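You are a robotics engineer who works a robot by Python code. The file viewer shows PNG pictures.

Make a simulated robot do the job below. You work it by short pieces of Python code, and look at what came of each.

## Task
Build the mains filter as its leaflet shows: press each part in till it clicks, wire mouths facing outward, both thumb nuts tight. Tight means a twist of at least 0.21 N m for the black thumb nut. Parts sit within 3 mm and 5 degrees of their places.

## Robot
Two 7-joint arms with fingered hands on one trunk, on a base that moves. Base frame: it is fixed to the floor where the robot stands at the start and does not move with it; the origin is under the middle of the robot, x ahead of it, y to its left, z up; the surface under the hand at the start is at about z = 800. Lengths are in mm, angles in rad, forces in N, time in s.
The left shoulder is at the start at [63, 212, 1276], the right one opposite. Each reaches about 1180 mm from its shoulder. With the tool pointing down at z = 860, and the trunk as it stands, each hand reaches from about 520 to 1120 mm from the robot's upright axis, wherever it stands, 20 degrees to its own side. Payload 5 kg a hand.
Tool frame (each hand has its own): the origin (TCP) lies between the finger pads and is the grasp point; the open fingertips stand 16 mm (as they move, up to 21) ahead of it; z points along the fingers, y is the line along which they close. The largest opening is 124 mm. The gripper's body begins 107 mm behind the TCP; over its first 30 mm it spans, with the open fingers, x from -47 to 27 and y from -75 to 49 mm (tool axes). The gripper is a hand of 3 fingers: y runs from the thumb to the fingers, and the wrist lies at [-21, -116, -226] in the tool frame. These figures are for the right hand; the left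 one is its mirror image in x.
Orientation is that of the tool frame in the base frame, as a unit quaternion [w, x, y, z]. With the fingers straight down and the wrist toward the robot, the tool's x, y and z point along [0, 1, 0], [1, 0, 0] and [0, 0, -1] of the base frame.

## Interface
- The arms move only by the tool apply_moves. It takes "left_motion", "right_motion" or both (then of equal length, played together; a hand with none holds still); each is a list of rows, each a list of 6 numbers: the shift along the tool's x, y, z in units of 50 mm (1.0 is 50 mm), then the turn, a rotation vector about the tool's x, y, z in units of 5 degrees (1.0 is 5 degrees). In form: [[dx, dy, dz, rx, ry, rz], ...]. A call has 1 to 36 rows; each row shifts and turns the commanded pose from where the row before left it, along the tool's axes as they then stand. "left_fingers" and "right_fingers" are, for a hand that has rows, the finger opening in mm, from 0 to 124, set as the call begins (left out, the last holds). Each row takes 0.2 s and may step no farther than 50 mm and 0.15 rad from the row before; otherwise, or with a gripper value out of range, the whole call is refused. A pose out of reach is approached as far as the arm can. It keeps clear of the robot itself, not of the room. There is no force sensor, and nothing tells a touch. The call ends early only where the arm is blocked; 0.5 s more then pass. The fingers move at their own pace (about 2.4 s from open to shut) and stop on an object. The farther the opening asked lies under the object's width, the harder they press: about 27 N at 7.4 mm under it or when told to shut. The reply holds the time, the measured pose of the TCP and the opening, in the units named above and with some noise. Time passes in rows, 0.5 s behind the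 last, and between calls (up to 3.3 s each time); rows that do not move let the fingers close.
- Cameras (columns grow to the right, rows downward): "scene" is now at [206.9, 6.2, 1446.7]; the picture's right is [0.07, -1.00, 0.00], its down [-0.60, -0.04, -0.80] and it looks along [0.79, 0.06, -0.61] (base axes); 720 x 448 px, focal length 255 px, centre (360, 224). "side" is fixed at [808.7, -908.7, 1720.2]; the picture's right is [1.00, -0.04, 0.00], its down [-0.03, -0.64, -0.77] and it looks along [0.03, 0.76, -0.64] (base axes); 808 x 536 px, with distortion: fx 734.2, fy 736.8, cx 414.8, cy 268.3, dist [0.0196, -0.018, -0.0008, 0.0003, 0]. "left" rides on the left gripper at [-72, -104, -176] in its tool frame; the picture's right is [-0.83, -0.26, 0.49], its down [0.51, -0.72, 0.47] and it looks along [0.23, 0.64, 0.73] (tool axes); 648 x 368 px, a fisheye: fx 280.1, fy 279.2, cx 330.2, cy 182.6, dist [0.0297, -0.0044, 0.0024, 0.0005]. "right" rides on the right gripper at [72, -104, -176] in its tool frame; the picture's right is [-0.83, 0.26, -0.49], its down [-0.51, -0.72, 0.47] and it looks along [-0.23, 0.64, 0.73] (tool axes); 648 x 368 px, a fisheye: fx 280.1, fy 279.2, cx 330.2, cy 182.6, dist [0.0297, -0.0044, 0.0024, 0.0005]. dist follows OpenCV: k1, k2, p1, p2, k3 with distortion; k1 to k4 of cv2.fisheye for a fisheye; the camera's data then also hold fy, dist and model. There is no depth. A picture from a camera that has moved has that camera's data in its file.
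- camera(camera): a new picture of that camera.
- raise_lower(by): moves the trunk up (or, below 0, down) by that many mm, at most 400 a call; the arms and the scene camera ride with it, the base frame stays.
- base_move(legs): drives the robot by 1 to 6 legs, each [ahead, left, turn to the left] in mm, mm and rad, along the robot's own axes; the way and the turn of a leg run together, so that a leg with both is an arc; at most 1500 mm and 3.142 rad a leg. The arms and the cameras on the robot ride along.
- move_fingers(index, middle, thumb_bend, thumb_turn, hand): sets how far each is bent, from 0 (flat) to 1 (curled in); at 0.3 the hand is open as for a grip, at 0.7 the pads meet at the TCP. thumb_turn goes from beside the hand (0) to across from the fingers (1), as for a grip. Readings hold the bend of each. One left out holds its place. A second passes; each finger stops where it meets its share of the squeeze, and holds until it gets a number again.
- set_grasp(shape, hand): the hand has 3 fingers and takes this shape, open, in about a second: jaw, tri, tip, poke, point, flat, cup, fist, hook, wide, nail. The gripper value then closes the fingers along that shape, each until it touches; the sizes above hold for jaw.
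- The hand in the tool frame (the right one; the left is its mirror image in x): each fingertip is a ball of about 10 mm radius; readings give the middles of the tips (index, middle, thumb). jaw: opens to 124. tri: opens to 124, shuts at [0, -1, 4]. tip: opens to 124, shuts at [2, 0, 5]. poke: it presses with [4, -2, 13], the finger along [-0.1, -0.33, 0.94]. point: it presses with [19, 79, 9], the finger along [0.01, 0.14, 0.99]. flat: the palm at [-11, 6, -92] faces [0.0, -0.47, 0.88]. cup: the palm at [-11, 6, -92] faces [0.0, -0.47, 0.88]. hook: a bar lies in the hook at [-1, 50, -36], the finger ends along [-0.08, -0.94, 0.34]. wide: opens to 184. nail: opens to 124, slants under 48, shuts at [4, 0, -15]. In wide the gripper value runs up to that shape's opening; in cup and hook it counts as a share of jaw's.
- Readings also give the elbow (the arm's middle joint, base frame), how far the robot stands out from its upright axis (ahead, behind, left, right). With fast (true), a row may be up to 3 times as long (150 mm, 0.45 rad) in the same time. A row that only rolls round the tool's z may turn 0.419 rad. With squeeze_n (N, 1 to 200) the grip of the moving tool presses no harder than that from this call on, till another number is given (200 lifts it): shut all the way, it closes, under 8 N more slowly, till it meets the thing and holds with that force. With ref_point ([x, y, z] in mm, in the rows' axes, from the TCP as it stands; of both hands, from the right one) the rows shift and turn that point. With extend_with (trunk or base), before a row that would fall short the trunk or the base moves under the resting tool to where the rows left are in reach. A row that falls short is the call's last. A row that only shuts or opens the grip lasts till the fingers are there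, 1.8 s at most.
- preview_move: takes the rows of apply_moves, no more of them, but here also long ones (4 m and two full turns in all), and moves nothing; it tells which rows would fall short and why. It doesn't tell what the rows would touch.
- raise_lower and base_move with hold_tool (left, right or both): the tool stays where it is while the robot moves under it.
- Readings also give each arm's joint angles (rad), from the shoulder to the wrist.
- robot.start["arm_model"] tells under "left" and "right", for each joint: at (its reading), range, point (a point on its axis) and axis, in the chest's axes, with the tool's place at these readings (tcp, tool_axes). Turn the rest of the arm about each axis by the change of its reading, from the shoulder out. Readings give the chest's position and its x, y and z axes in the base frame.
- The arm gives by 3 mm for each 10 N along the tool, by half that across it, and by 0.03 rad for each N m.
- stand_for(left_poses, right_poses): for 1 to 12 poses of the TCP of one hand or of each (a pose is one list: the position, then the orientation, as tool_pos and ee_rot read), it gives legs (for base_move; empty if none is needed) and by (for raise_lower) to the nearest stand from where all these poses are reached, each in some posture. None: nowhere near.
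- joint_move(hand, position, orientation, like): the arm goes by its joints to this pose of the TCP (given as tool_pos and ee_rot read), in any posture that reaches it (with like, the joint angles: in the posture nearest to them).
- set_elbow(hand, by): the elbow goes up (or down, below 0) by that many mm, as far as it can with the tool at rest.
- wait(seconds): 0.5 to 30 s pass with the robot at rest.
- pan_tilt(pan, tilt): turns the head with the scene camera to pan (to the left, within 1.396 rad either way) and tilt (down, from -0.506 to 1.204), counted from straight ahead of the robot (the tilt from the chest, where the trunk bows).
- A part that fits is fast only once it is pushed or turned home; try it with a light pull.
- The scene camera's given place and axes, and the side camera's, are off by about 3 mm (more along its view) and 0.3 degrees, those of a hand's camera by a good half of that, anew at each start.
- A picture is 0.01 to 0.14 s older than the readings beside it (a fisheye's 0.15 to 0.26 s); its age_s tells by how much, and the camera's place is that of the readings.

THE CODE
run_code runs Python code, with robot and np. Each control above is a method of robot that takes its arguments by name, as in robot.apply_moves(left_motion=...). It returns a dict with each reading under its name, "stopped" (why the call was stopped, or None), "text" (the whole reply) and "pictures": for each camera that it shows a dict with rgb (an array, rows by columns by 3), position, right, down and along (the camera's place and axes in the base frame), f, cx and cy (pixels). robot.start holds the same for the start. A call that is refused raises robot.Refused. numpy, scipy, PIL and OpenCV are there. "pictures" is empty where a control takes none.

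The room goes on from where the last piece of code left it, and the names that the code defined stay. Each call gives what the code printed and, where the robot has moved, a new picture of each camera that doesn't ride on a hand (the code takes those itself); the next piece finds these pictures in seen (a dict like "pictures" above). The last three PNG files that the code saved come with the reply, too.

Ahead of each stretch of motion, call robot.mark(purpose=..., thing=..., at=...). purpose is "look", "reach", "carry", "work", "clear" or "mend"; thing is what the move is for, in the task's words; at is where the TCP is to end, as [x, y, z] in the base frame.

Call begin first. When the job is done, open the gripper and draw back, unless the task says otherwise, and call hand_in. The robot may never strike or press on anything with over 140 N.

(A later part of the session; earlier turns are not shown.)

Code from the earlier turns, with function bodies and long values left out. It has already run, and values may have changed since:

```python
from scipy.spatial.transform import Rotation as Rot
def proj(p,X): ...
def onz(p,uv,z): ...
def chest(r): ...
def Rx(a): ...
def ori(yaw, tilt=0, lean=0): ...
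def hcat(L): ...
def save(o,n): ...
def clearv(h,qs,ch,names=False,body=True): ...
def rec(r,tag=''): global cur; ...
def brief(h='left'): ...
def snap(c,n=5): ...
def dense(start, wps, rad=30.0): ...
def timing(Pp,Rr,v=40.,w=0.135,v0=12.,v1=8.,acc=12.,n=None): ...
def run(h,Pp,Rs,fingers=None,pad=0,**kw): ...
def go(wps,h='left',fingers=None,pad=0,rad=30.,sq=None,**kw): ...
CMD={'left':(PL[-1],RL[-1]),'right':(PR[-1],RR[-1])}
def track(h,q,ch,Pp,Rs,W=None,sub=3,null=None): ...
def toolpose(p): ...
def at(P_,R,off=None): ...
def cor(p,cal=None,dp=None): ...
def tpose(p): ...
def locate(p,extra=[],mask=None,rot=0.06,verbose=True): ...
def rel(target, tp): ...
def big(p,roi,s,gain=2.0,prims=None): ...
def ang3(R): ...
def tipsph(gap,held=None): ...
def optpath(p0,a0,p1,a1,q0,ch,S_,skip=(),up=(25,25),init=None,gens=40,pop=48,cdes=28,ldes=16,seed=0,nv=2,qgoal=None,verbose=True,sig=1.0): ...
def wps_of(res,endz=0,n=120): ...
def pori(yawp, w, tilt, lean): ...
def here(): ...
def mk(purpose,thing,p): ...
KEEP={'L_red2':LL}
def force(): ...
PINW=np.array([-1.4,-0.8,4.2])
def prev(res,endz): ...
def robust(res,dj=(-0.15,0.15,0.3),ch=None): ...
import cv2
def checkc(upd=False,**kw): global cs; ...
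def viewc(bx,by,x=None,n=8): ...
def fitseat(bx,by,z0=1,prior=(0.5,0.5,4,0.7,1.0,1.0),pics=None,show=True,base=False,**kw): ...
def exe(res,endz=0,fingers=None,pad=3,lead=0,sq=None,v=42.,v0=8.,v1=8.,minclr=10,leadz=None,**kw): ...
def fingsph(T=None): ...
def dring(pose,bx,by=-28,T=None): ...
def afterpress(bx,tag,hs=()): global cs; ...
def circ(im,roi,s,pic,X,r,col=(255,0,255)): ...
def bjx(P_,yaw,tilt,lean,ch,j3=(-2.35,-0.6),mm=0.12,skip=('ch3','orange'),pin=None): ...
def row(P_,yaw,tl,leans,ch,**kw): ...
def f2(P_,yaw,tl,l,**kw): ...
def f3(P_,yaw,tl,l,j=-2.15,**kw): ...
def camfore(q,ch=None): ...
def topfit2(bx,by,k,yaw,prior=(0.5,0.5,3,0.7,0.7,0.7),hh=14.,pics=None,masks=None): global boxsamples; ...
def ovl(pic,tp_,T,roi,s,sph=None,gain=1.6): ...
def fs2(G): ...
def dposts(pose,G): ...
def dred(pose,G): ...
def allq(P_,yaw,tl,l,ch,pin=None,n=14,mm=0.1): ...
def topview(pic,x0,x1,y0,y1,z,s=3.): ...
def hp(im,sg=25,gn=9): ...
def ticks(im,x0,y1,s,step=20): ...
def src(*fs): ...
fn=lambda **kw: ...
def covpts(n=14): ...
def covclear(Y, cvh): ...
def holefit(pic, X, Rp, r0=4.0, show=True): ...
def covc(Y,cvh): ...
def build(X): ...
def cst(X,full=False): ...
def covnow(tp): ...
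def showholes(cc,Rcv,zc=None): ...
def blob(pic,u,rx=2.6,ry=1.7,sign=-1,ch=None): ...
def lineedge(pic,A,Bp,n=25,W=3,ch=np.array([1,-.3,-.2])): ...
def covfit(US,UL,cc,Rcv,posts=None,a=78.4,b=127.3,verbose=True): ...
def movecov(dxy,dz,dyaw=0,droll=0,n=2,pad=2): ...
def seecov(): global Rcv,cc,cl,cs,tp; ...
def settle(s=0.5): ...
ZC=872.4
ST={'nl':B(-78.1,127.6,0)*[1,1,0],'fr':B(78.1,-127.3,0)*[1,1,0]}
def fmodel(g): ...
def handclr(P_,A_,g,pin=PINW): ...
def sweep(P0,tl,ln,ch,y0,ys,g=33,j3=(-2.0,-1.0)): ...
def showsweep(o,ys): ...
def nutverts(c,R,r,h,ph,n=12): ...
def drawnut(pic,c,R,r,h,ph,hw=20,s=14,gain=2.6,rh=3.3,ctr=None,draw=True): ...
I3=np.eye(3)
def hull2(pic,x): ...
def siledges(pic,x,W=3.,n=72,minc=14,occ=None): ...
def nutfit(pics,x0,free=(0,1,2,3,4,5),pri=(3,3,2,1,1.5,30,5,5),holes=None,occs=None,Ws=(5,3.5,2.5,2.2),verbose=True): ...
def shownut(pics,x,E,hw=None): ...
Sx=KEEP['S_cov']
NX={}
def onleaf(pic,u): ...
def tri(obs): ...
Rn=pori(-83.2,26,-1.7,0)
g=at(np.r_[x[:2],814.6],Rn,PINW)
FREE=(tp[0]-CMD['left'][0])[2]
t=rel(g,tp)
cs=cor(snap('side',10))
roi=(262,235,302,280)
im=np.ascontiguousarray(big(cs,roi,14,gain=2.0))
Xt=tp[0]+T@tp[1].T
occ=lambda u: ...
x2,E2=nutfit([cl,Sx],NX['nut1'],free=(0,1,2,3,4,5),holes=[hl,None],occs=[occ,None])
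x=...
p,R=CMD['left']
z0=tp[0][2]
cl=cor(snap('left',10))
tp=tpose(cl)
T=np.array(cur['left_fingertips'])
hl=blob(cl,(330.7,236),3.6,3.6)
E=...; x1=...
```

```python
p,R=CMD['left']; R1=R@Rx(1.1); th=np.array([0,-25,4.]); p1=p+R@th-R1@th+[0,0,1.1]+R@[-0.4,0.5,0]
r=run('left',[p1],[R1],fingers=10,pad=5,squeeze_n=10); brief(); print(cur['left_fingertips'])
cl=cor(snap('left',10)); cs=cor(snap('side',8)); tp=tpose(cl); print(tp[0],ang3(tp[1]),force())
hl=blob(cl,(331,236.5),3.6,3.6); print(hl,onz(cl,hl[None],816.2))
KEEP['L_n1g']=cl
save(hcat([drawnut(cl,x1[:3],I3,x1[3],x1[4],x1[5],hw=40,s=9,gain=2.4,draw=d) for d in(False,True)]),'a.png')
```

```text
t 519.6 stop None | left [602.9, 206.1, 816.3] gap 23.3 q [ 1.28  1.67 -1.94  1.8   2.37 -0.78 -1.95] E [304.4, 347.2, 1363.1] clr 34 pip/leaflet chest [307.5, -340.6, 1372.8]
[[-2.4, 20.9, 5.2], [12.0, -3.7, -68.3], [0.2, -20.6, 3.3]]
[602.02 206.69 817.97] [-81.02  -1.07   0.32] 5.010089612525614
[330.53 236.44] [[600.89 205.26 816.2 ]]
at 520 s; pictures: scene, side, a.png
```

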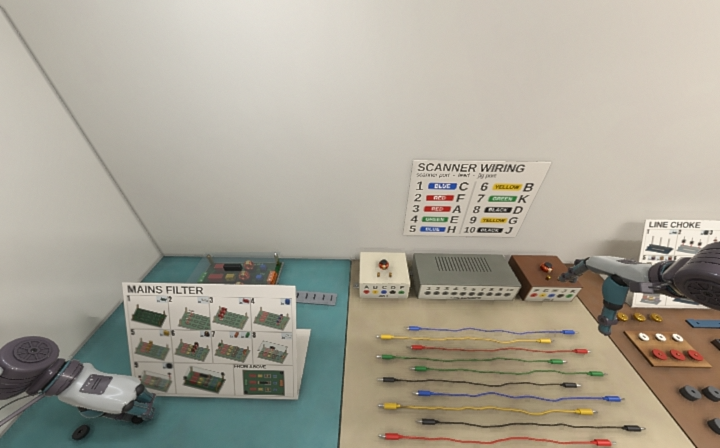

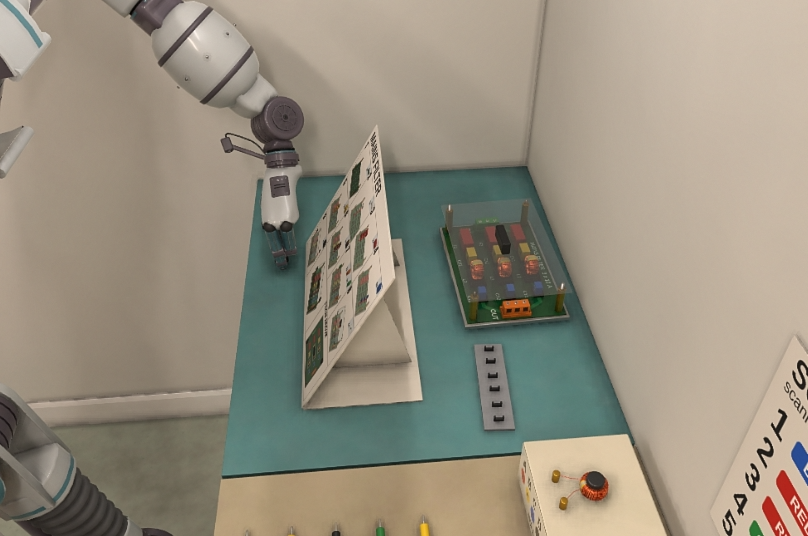

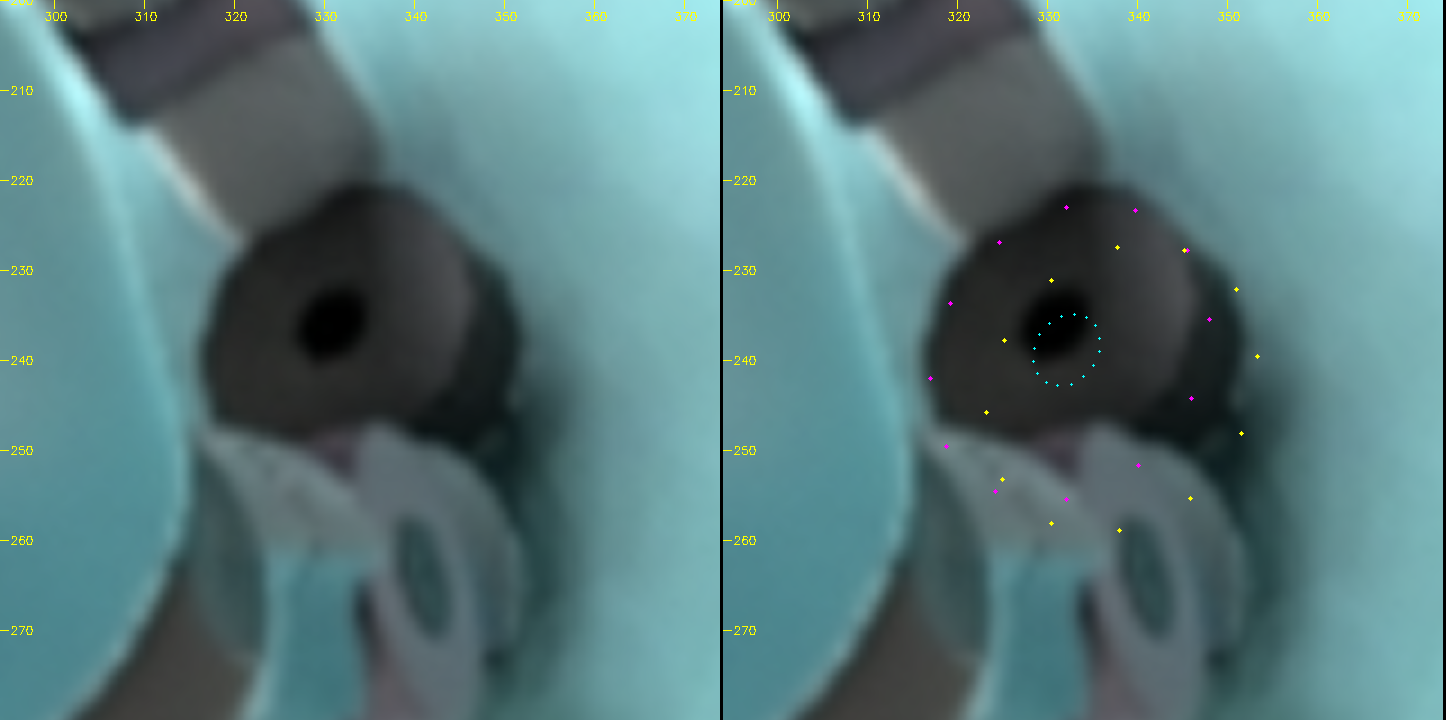

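```python
top=onz(cl,hl[None],816.2)[0]; NH=(tp[1].T@(top-tp[0]),tp[1].T.copy()); print('nut top in tool',NH[0])
ch=chest(cur); ys=list(range(-170,-25,10))
for ln in (0,10):
    o=sweep(ST['nl']+[0,0,ZC+12],-1,ln,ch,-80,ys,j3=(-1.8,-1.4))
    for y in ys: print(ln,y,'%3.0f %-14s f%3.0f mg %.2f'%(o[y][0],o[y][1],o[y][2],o[y][4]),o[y][5],camfore(o[y][5])[0])
print(robot.start['arm_model']['left'].keys() if isinstance(robot.start['arm_model']['left'],dict) else '')
print([j['range'] for j in robot.start['arm_model']['left']['joints']])
```

```text
nut top in tool [-1.33  1.2   1.8 ]
0 -170  47 wrist/Bwall    f109 mg -0.04 [ 1.55  0.86 -1.92  0.83  1.89 -1.79 -3.04] [ -7. 106. -11. 104.]
0 -160  45 wrist/Bwall    f106 mg 0.07 [ 1.53  0.86 -1.89  0.78  1.97 -1.79 -2.93] [  4. 106.   0. 104.]
0 -150  48 wrist/Bwall    f106 mg 0.19 [ 1.51  0.86 -1.86  0.73  2.05 -1.78 -2.81] [ 15. 105.  12. 104.]
0 -140  54 wrist/Bwall    f106 mg 0.25 [ 1.49  0.88 -1.83  0.71  2.12 -1.76 -2.68] [ 27. 103.  24. 102.]
0 -130  63 wrist/Bwall    f107 mg 0.29 [ 1.48  0.9  -1.8   0.71  2.19 -1.71 -2.55] [ 38. 100.  36.  98.]
0 -120  64 bulge/leaflet  f109 mg 0.36 [ 1.46  0.94 -1.78  0.74  2.25 -1.65 -2.41] [48. 95. 48. 93.]
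0 -110  66 bulge/leaflet  f114 mg 0.44 [ 1.45  0.98 -1.76  0.78  2.31 -1.57 -2.27] [56. 90. 58. 87.]
0 -100  69 wrist/Lwall    f119 mg 0.51 [ 1.44  1.03 -1.74  0.84  2.36 -1.47 -2.13] [62. 86. 66. 81.]
0 -90  63 wrist/Lwall    f124 mg 0.47 [ 1.44  1.09 -1.73  0.91  2.4  -1.36 -1.99] [66. 84. 71. 76.]
0 -80  60 wrist/Lwall    f129 mg 0.44 [ 1.43  1.14 -1.73  0.99  2.42 -1.23 -1.85] [66. 84. 73. 74.]
0 -70  56 bulge/Lwall    f135 mg 0.43 [ 1.43  1.19 -1.73  1.07  2.44 -1.1  -1.71] [62. 87. 71. 76.]
0 -60  42 cam/leaflet    f137 mg 0.43 [ 1.43  1.24 -1.75  1.16  2.43 -0.96 -1.56] [54. 92. 66. 81.]
0 -50  20 cam/leaflet    f129 mg 0.46 [ 1.44  1.29 -1.77  1.24  2.41 -0.81 -1.39] [43. 97. 56. 88.]
0 -40  -2 cam/leaflet    f122 mg 0.52 [ 1.46  1.32 -1.8   1.32  2.34 -0.67 -1.19] [ 28. 103.  43.  95.]
0 -30 -16 cam/leaflet    f116 mg 0.64 [ 1.51  1.35 -1.86  1.4   2.22 -0.53 -0.94] [ 12. 106.  27. 101.]
10 -170  42 wrist/Bwall    f105 mg 0.11 [ 1.58  0.83 -1.99  0.89  1.82 -1.77 -2.89] [  6. 106.   2. 104.]
10 -160  37 wrist/Bwall    f104 mg 0.20 [ 1.55  0.82 -1.96  0.8   1.9  -1.79 -2.8 ] [ 16. 105.  12. 104.]
10 -150  32 wrist/Bwall    f105 mg 0.20 [ 1.53  0.81 -1.92  0.72  1.98 -1.81 -2.7 ] [ 26. 103.  22. 102.]
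10 -140  31 wrist/Bwall    f106 mg 0.20 [ 1.5   0.8  -1.89  0.65  2.06 -1.81 -2.6 ] [ 36. 100.  33.  99.]
10 -130  35 wrist/Bwall    f109 mg 0.21 [ 1.48  0.8  -1.86  0.6   2.13 -1.8  -2.48] [46. 96. 43. 95.]
10 -120  43 wrist/Bwall    f112 mg 0.24 [ 1.46  0.82 -1.82  0.58  2.2  -1.77 -2.36] [56. 91. 54. 89.]
10 -110  55 wrist/Bwall    f116 mg 0.29 [ 1.45  0.85 -1.79  0.59  2.26 -1.72 -2.22] [65. 84. 65. 82.]
10 -100  60 bulge/leaflet  f120 mg 0.36 [ 1.44  0.9  -1.77  0.63  2.32 -1.64 -2.08] [73. 77. 74. 74.]
10 -90  62 bulge/leaflet  f125 mg 0.46 [ 1.43  0.96 -1.75  0.7   2.37 -1.55 -1.94] [79. 72. 81. 66.]
10 -80  55 wrist/Lwall    f131 mg 0.44 [ 1.42  1.02 -1.73  0.78  2.42 -1.44 -1.8 ] [81. 70. 85. 60.]
10 -70  49 wrist/Lwall    f136 mg 0.41 [ 1.42  1.08 -1.72  0.87  2.45 -1.31 -1.66] [79. 72. 86. 60.]
10 -60  48 wrist/Lwall    f141 mg 0.39 [ 1.41  1.14 -1.72  0.96  2.47 -1.17 -1.52] [73. 77. 82. 65.]
10 -50  47 bulge/Lwall    f140 mg 0.38 [ 1.41  1.2  -1.73  1.06  2.48 -1.03 -1.38] [63. 86. 74. 74.]
10 -40  31 cam/leaflet    f132 mg 0.39 [ 1.41  1.25 -1.75  1.15  2.47 -0.88 -1.22] [50. 94. 62. 84.]
10 -30  13 cam/leaflet    f125 mg 0.43 [ 1.43  1.3  -1.77  1.24  2.43 -0.72 -1.05] [ 33. 101.  47.  93.]
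dict_keys(['at', 'range', 'point', 'axis', 'slides', 'tcp', 'tool_axes'])
Traceback (most recent call last):
  File "code432", line 7, in <module>
    print([j['range'] for j in robot.start['arm_model']['left']['joints']])
                               ~~~~~~~~~~~~~~~~~~~~~~~~~~~~~~~~^^^^^^^^^^
KeyError: 'joints'
at 520 s; pictures: none, as the robot has not moved
```

```python
q,p0,a0,ch=here(); aT=np.array([-55,a0[1],a0[2]]); Rt=ori(*aT)
pT=ST['nl']+[0,0,882+14.3]-Rt@NH[0]; print(pT,aT)
Sn=np.r_[tipsph(24),[[-1,1,7,15]]]
b=None
for i,init in enumerate((np.r_[60,60,0,0,250,0,0,0,0,0,230,0,0,0],np.r_[40,40,-20,100,80,0,0,0,0,100,60,0,0,0],np.r_[60,60,-10,0,200,0,0,0,-30,20,150,0,0,0])):
    r_=optpath(p0,a0,pT,aT,q,ch,Sn,('nut1',),up=(25,14),init=init,gens=45,seed=i,cdes=30)
    print(r_['Y'][::4].round(0))
    if b is None or r_['cost']<b['cost']: b=r_
res=b; print(res['c'].round(0),res['cl'].round(0))
```

```text
[933.17 277.26 898.07] [-55.    -1.03   0.37]
cost 725 len 640 zmax 1117 | clr min 27 end 34 low 13 | margin 0.50 J6max -0.78 | qend [ 1.32  1.28 -1.57  1.2   2.33 -0.93 -1.43]
[[ 604.  205.  817.  -81.   -1.    0.]
 [ 617.  209.  873.  -80.   -1.    0.]
 [ 664.  223.  957.  -76.   -2.   -0.]
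 [ 720.  239. 1047.  -72.   -3.   -1.]
 [ 766.  250. 1103.  -70.   -4.   -2.]
 [ 806.  257. 1115.  -69.   -4.   -2.]
 [ 849.  263. 1076.  -66.   -4.   -2.]
 [ 895.  271.  998.  -60.   -2.   -1.]
 [ 928.  276.  928.  -56.   -1.    0.]]
cost 626 len 508 zmax 916 | clr min 26 end 34 low 10 | margin 0.50 J6max -0.78 | qend [ 1.31  1.28 -1.55  1.2   2.33 -0.93 -1.42]
[[604. 205. 817. -81.  -1.   0.]
 [606. 221. 856. -79.   1.  -0.]
 [619. 272. 880. -74.   7.  -3.]
 [646. 328. 898. -68.  14.  -5.]
 [689. 361. 901. -65.  19.  -7.]
 [746. 366. 897. -64.  19.  -7.]
 [814. 347. 899. -62.  14.  -5.]
 [881. 311. 909. -58.   6.  -2.]
 [926. 282. 916. -55.  -0.  -0.]]
cost 725 len 640 zmax 1116 | clr min 28 end 34 low 14 | margin 0.50 J6max -0.78 | qend [ 1.32  1.28 -1.57  1.2   2.33 -0.93 -1.43]
[[ 604.  205.  817.  -81.   -1.    0.]
 [ 614.  208.  867.  -80.   -1.    0.]
 [ 653.  220.  932.  -77.   -2.   -0.]
 [ 701.  233. 1012.  -74.   -3.   -1.]
 [ 745.  243. 1081.  -72.   -4.   -2.]
 [ 788.  252. 1116.  -70.   -4.   -2.]
 [ 837.  261. 1091.  -66.   -4.   -2.]
 [ 890.  270. 1009.  -60.   -2.   -1.]
 [ 928.  276.  930.  -56.   -1.    0.]]
[30. 40. 41. 43. 44. 44. 44. 43. 41. 38. 34. 30. 28. 28. 29. 29. 28. 27. 27. 26. 26. 28. 29. 31. 33. 35. 37. 39. 42. 44. 46. 43. 41. 39. 38. 34.] [-12.  13.  17.  22.  27.  33.  39.  45.  51.  56.  61.  65.  69.  70.  71.  71.  70.  69.  68.  67.  67.  66.  67.  68.  70.  68.  53.  41.  28.  20.  15.
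  13.  11.  10.   7.  -7.]
at 520 s; pictures: none, as the robot has not moved
```

```python
robust(res); prev(res,14)
w=wps_of(res,14); i0=next(i for i,a in enumerate(w) if a[0][2]>p0[2]+32)
mk('carry','thumb nut',pT)
Pp,Rs=timing(*dense(CMD['left'],w[:i0+1],0),v=14,v0=4,v1=10,acc=8); print(Pp)
r=run('left',Pp,Rs,pad=1); brief(); print(cur['left_fingertips'])
cl=cor(snap('left',10)); cs=cor(snap('side',12)); tp=tpose(cl)
hl=blob(cl,(331,236.5),3.6,3.6); print(hl)
def nutnow(tp): return tp[0]+tp[1]@(NH[0]+NH[1]@[0,0,-4.9]),tp[1]@NH[1]
c_,R_=nutnow(tp)
save(hcat([drawnut(cl,c_,R_,13.6,9.8,22,hw=36,s=9,gain=2.4,draw=False),drawnut(KEEP['L_n1g'],x1[:3],R_,13.6,9.8,22,hw=36,s=9,gain=2.4,draw=False,ctr=proj(cl,c_)[0]),drawnut(cs,c_,R_,13.6,9.8,22,hw=16,s=20,gain=2.2)]),'a.png')
```

```text
-0.15 [34. 46. 48. 49. 49. 49. 48. 46. 43. 39. 34. 30. 28. 28. 29. 29. 28. 27. 27. 26. 26. 28. 29. 31. 33. 35. 37. 39. 42. 44. 46. 43. 41. 39. 38. 34.]
0.15 [34. 46. 48. 49. 49. 49. 48. 46. 43. 39. 34. 30. 28. 28. 29. 29. 28. 27. 27. 26. 26. 28. 29. 31. 33. 35. 37. 39. 42. 44. 46. 43. 41. 39. 38. 34.]
0.3 [34. 46. 48. 49. 49. 49. 48. 46. 43. 39. 34. 30. 28. 28. 29. 29. 28. 27. 27. 26. 26. 28. 29. 31. 33. 35. 37. 39. 42. 44. 46. 43. 41. 39. 38. 34.]
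15 every row is in reach
left fingertips at the last pose, as now bent (base frame): [[941.0, 259.0, 908.0], [938.0, 289.0, 980.0], [919.0, 295.0, 909.0]]
[[603.61 205.19 824.62]
 [603.61 205.19 838.06]
 [604.35 210.29 848.89]]
t 520.8 stop None | left [601.9, 212.2, 847.4] gap 23.8 q [ 1.34  1.74 -1.92  1.85  2.3  -0.82 -1.86] E [278.7, 348.5, 1370.8] clr 49 pip/leaflet chest [310.7, -340.5, 1372.2]
[[-1.7, 21.6, 5.1], [12.3, -2.7, -71.6], [-0.3, -22.5, 3.6]]
[330.69 236.63]
at 521 s; pictures: scene, side, a.png
```

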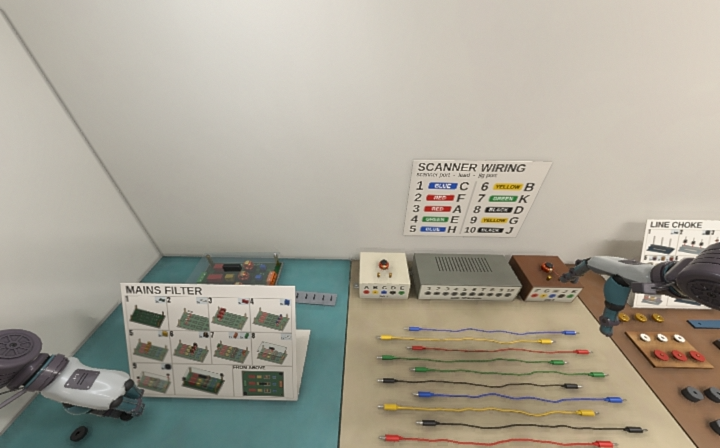

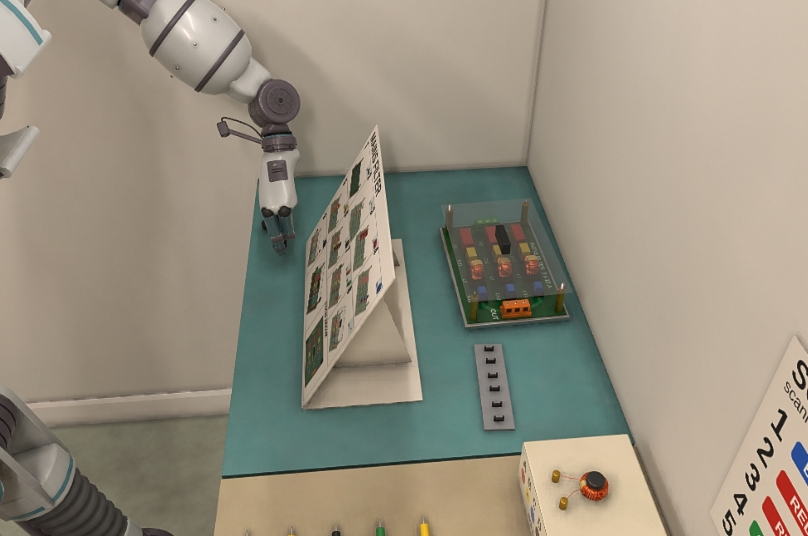

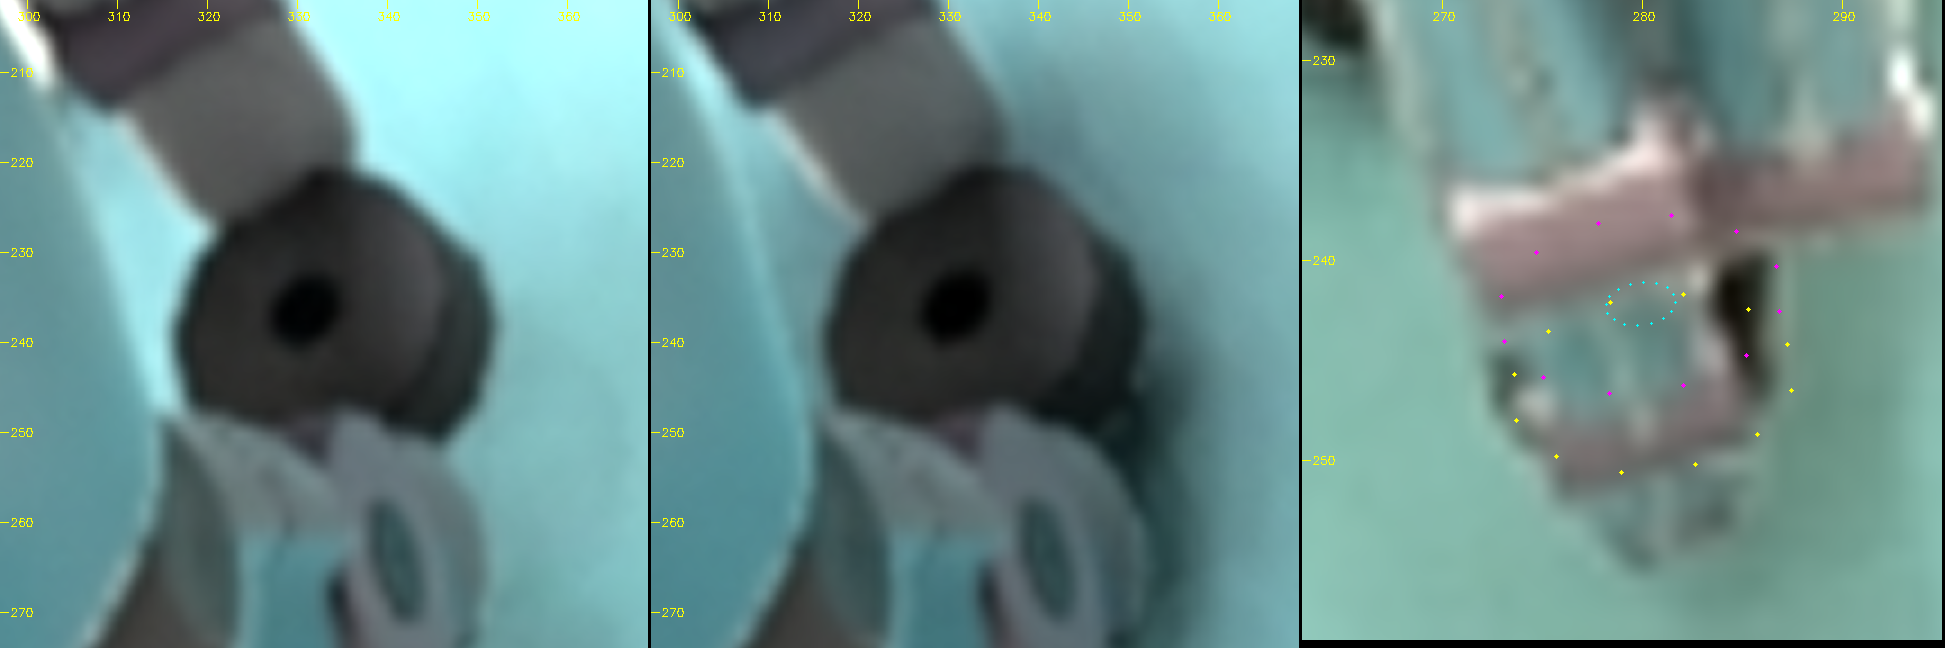

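```python
Pp,Rs=timing(*dense(CMD['left'],w[i0+1:],0),v=40,v0=10,v1=5,acc=10)
qs=track('left',cur['left_joint angles'],chest(cur),Pp,Rs); c,nm=clearv('left',qs,chest(cur),True); print(len(Pp),c.round(0)); assert c.min()>20
r=run('left',Pp,Rs,pad=4); brief(); YAW=-55; print(cur['left_fingertips'])
def seen_(n=10):
    global cl,cs,tp
    LLr=snap('left',n); locate(LLr); cl=cor(LLr); cs=cor(snap('side',n)); tp=tpose(cl); print('tool',tp[0],ang3(tp[1]),'raw',toolpose(LLr)[0],'cmd',CMD['left'][0])
seen_()
hl=blob(cl,(331,236.5),3.6,3.6); print(hl); c_,R_=nutnow(tp); print('nut',c_,c_-ST['nl'])
save(big(cl,(0,0,648,368),2,gain=1.5),'a.png')
save(hcat([drawnut(cl,c_,R_,13.6,9.8,22,hw=45,s=8,gain=2.2),drawnut(cs,c_-[0,0,10],R_,13.6,9.8,22,hw=22,s=16,gain=1.8,draw=False)]),'b.png')
```

```text
15 [49. 48. 43. 33. 28. 29. 27. 27. 30. 34. 38. 43. 45. 41. 38.]
t 524.7 stop None | left [930.6, 278.4, 911.8] gap 24.6 q [ 1.34  1.29 -1.57  1.23  2.31 -0.94 -1.4 ] E [475.9, 320.3, 1306.7] clr 37 cam/leaflet chest [308.0, -341.6, 1373.6]
[[-1.7, 21.6, 5.1], [12.3, -2.7, -71.6], [-0.4, -21.0, 3.5]]
dp [ 1.26  1.19 -0.58  0.04 -0.01  0.  ] n 3 rms 0.23 max 0.42
tool [931.45 278.7  913.31] [-55.33  -0.73  -0.06] raw [930.16 277.39 913.91] cmd [933.17 277.26 912.07]
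[331.28 235.88]
nut [931.06 276.99 906.63] [ -1.71   1.51 906.63]
at 525 s; pictures: scene, side, a.png, b.png
```

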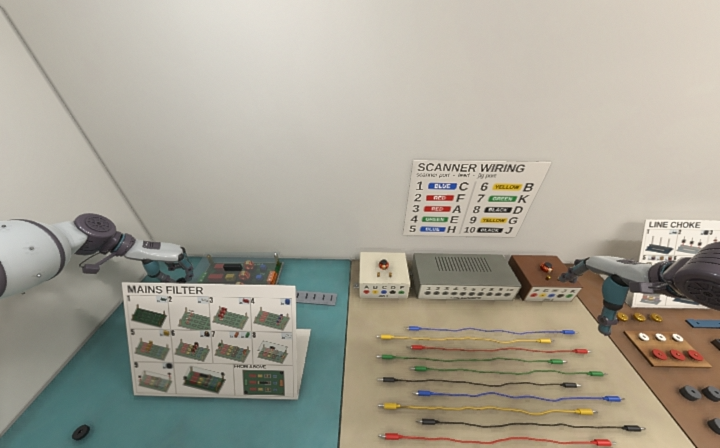

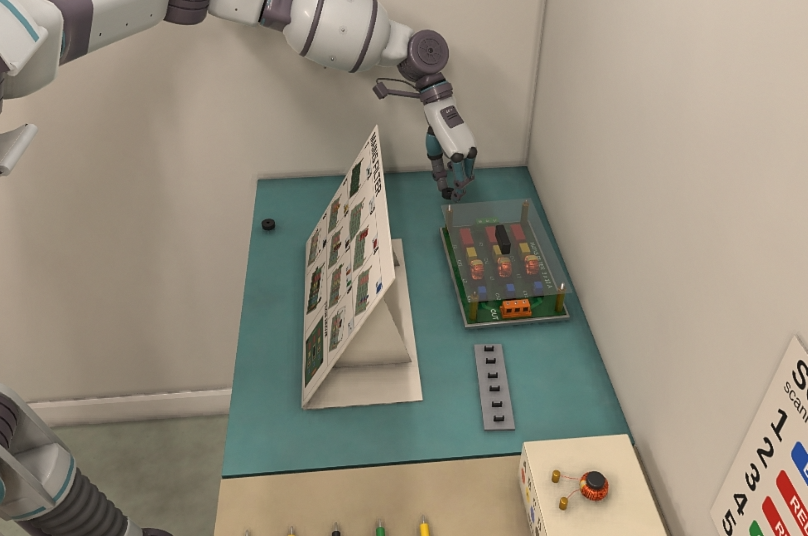

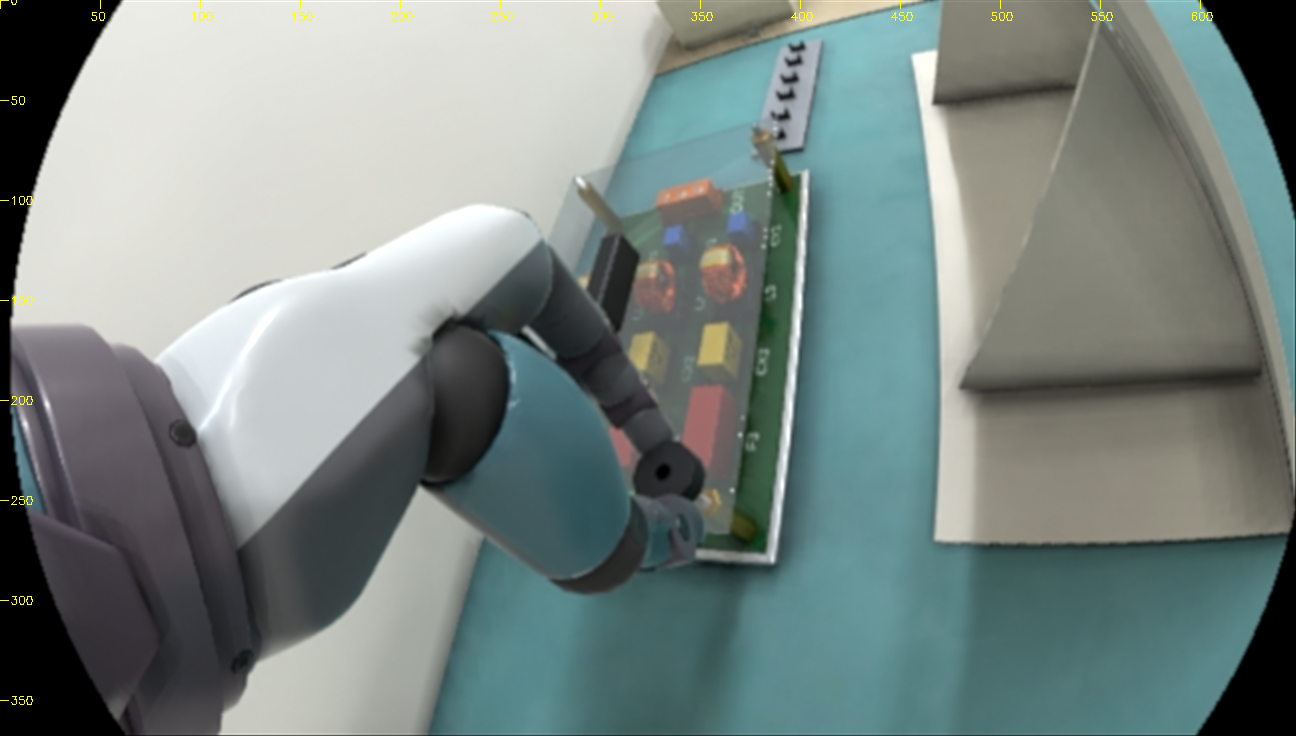

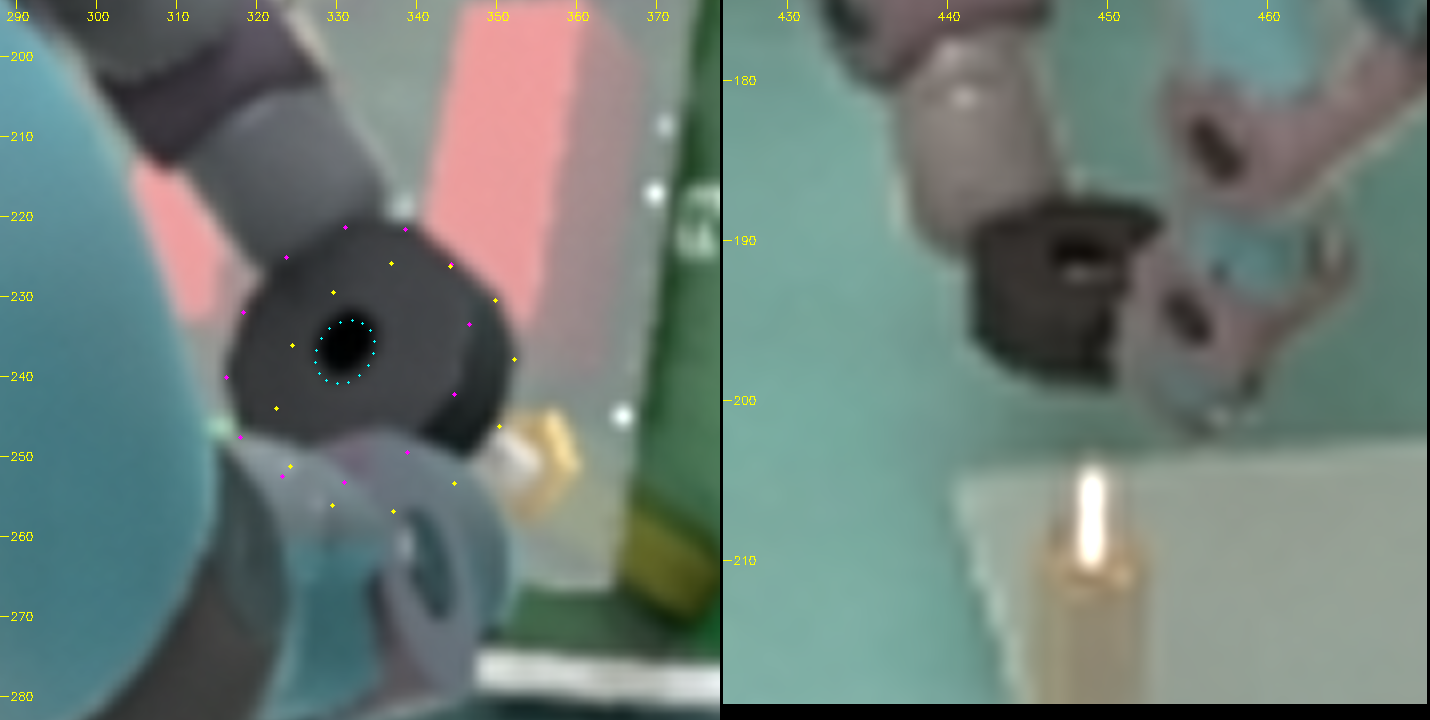

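```python
cs=cor(snap('side',16))
hs=blob(cs,(448.3,191),2.0,1.2); print(hs)
def dots(im,roi,s,pic,Xs,col,r=1):
    for p_ in (proj(pic,Xs)-np.array(roi[:2])+.5)*s: cv2.circle(im,(int(round(p_[0])),int(round(p_[1]))),r,col,-1)
def ring(c,r,n=20,ph=0): a=np.radians(ph)+np.linspace(0,2*np.pi,n,endpoint=False); return np.array(c)+np.c_[np.cos(a)*r,np.sin(a)*r,0*a]
def showstud(key,hw=(16,12),extra=None):
    ims=[]
    for pic,h_,s in((cl,hw[0],22),(cs,hw[1],30)):
        u=proj(pic,ST[key]+[0,0,878 if pic is cl else 886])[0]; roi=[int(u[0]-h_),int(u[1]-h_),int(u[0]+h_),int(u[1]+h_)]; im=np.ascontiguousarray(big(pic,roi,s,gain=1.5))
        dots(im,roi,s,pic,ring(ST[key]+[0,0,869],6.6,6,5.2),(255,0,0),3); dots(im,roi,s,pic,ring(ST[key]+[0,0,869],2.6),(0,0,255)); dots(im,roi,s,pic,ring(ST[key]+[0,0,882],2.2),(0,255,255))
        if extra is not None: dots(im,roi,s,pic,extra,(255,0,255),2)
        ims.append(im)
    return hcat(ims)
Xn,e=tri([(cl,hl),(cs,hs)]); print(Xn,e,Xn-ST['nl'],'in tool',tp[1].T@(Xn-tp[0]))
save(showstud('nl',extra=ring(Xn,3.3)),'a.png')
```

```text
[448.17 190.73]
[929.73 276.64 912.38] [array([929.9, 276.7]), array([929.6, 276.5])] [ -3.04   1.16 912.38] in tool [-2.59  0.71  0.94]
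at 525 s; pictures: a.png
```

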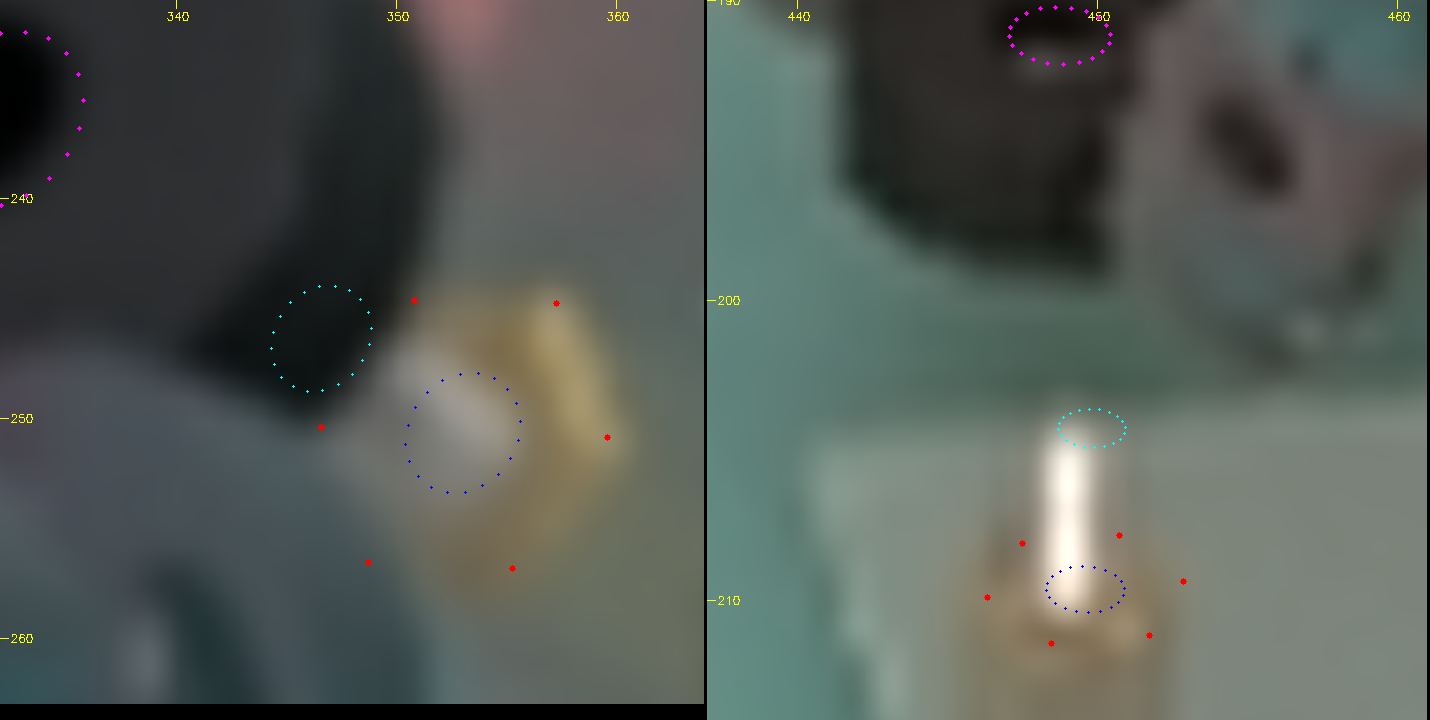

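```python
occH=lambda u:u[1]>249 or (u[0]<337 and u[1]<228.5) or u[0]<313.5 or (u[1]>243 and u[0]>346)
pg=KEEP['L_n1g']; tg=tpose(pg)
xg,Eg=nutfit([pg],np.r_[600.9,205.3,811.3,13.6,9.8,22,0,0],free=(0,1,3,4,5),holes=[np.array([330.53,236.44])],occs=[occH],pri=(1,1,1,.5,1,30,1,1))
c_,R_=nutnow(tp)
xn,En=nutfit([cl],np.r_[c_,xg[3:5],xg[5]+26,0,0],free=(0,1,5,6,7),holes=[hl],occs=[occH],pri=(1,1,1,.5,1,10,5,5))
print('axis',Rot.from_rotvec(np.radians([xn[6],xn[7],0])).apply([0,0,1]),'tool axes',tp[1][:,0])
save(hcat([shownut([pg],xg,Eg),shownut([cl],xn,En)]),'a.png')
```

```text
nut [600.64 205.29 811.3   13.67   9.89  47.56   0.     0.  ] sd [0.12 0.18 0.14 0.55 2.58] cost 3.5 [30]
nut [930.62 276.58 906.63  13.67   9.89  76.01   2.27  -0.78] sd [0.1  0.16 2.18 1.99 1.4 ] cost 1.7 [31]
axis [-0.01 -0.04  1.  ] tool axes [0.82 0.57 0.  ]
at 525 s; pictures: a.png
```

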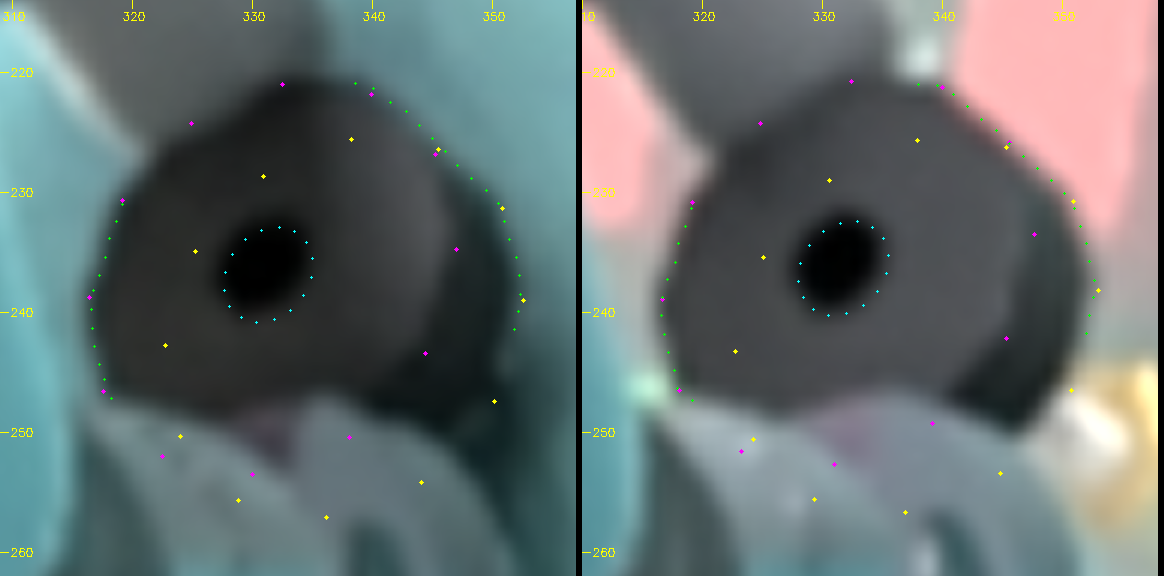

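```python
NH=(tp[1].T@(xn[:3]+[0,0,4.9]-tp[0]),NH[1]); print(NH[0])
p,R=CMD['left']; d=np.r_[ST['nl'][:2]-xn[:2],0]; print(d)
r=run('left',[p+d*0.7+[0,0,-4],p+d+[0,0,-9],p+d+[0,0,-12.5]],[R]*3,pad=3); brief(); seen_(12)
hl=blob(cl,(331,236),3.6,3.6); hs=blob(cs,(449,195.5),2.0,1.2); c_,R_=nutnow(tp); Xn,e=tri([(cl,hl),(cs,hs)]); print(hl,hs,'model',c_-ST['nl'],'tri',Xn-ST['nl'],e)
FREE=(toolpose(cl)[0]-CMD['left'][0])[2]; print('FREE',FREE)
save(showstud('nl',hw=(20,14),extra=ring(Xn,3.3)),'a.png')
```

```text
[-1.89  1.26  1.8 ]
[ 2.15 -1.1   0.  ]
t 526.0 stop None | left [933.6, 276.1, 900.7] gap 24.6 q [ 1.34  1.28 -1.61  1.21  2.34 -0.92 -1.43] E [484.3, 319.5, 1303.4] clr 34 cam/leaflet chest [306.9, -340.7, 1374.8]
dp [ 1.82 -1.11 -0.51  0.01 -0.01  0.01] n 4 rms 0.22 max 0.54
tool [933.77 276.63 900.22] [-55.23  -0.71  -0.1 ] raw [931.9  277.68 900.71] cmd [935.32 276.16 899.57]
[331.32 235.83] [449.03 195.94] model [  0.18  -0.93 893.53] tri [ -1.41  -0.46 900.9 ] [array([931.1, 275. ]), array([931.5, 275.2])]
FREE 1.1395142053380596
at 526 s; pictures: scene, side, a.png
```

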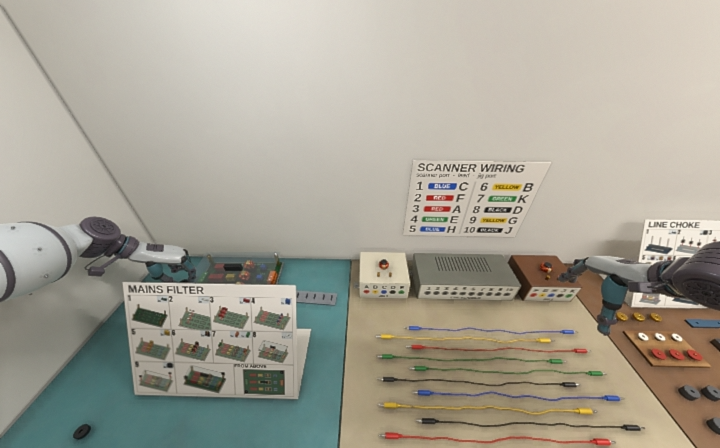

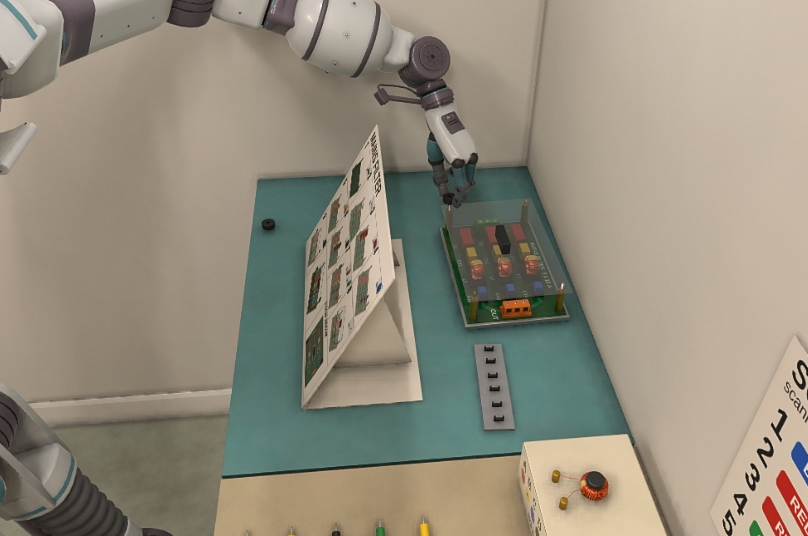

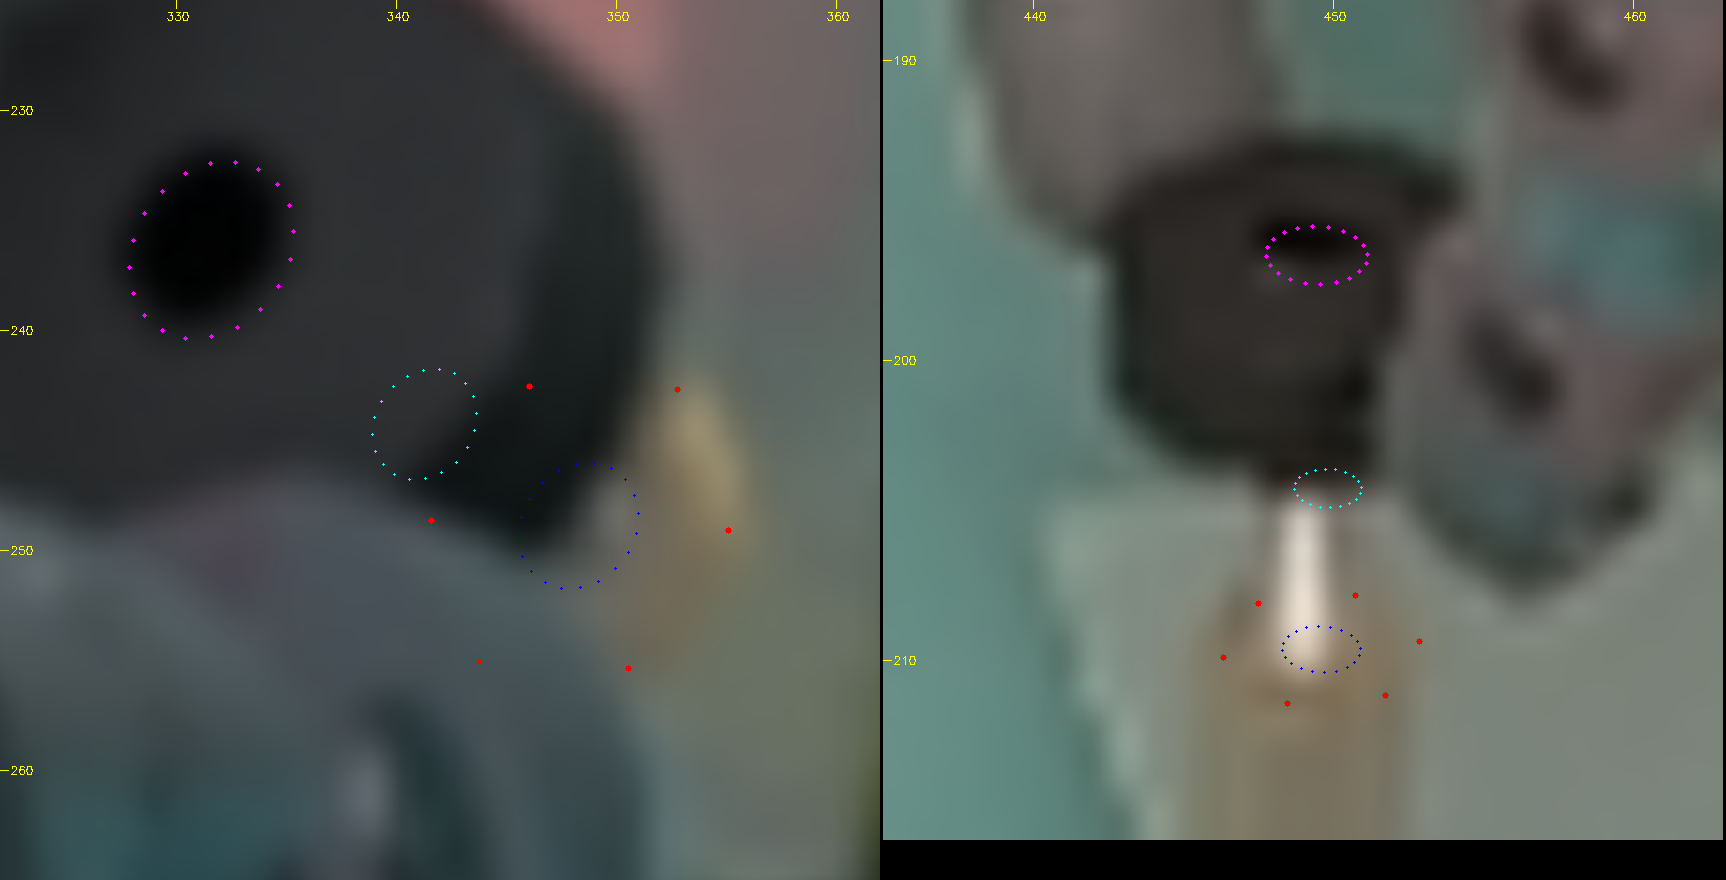

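```python
p,R=CMD['left']; d=np.array([0.9,0.7,0])
r=run('left',[p+d+[0,0,-1],p+d+[0,0,-3],p+d+[0,0,-5],p+d+[0,0,-6.5]],[R]*4,pad=3); brief(); print(cur['left_fingertips']); seen_(12)
def zf(): return ((toolpose(cl)[0]-CMD['left'][0])[2]-FREE)/0.3
hl=blob(cl,(331,236),3.6,3.6); hs=blob(cs,(449.3,198.3),2.0,1.2); c_,R_=nutnow(tp); Xn,e=tri([(cl,hl),(cs,hs)]); print(hl,hs,'model',c_-ST['nl'],'tri',Xn-ST['nl'],'force',zf())
def dots(im,roi,s,pic,Xs,col,r=1):
    for p_ in (proj(pic,Xs)-np.array(roi[:2]))*s: cv2.circle(im,(int(round(p_[0])),int(round(p_[1]))),r,col,-1)
save(showstud('nl',hw=(20,14),extra=ring(Xn,3.3)),'a.png')
```

```text
t 527.5 stop None | left [934.9, 275.6, 894.0] gap 24.6 q [ 1.33  1.27 -1.61  1.19  2.35 -0.92 -1.44] E [486.3, 314.8, 1298.2] clr 34 cam/leaflet chest [306.8, -340.7, 1374.8]
[[-1.7, 21.6, 5.1], [12.3, -2.7, -71.6], [-0.4, -21.0, 3.5]]
dp [ 0.34 -0.56 -0.49  0.01  0.    0.  ] n 4 rms 0.29 max 0.54
tool [934.13 277.99 894.49] [-55.2   -0.75  -0.08] raw [933.79 278.5  894.99] cmd [936.22 276.86 893.07]
[331.35 235.76] [449.55 198.89] model [  0.54   0.42 887.8 ] tri [  0.03   0.32 893.4 ] force 2.5983713017077057
at 528 s; pictures: scene, side, a.png
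```

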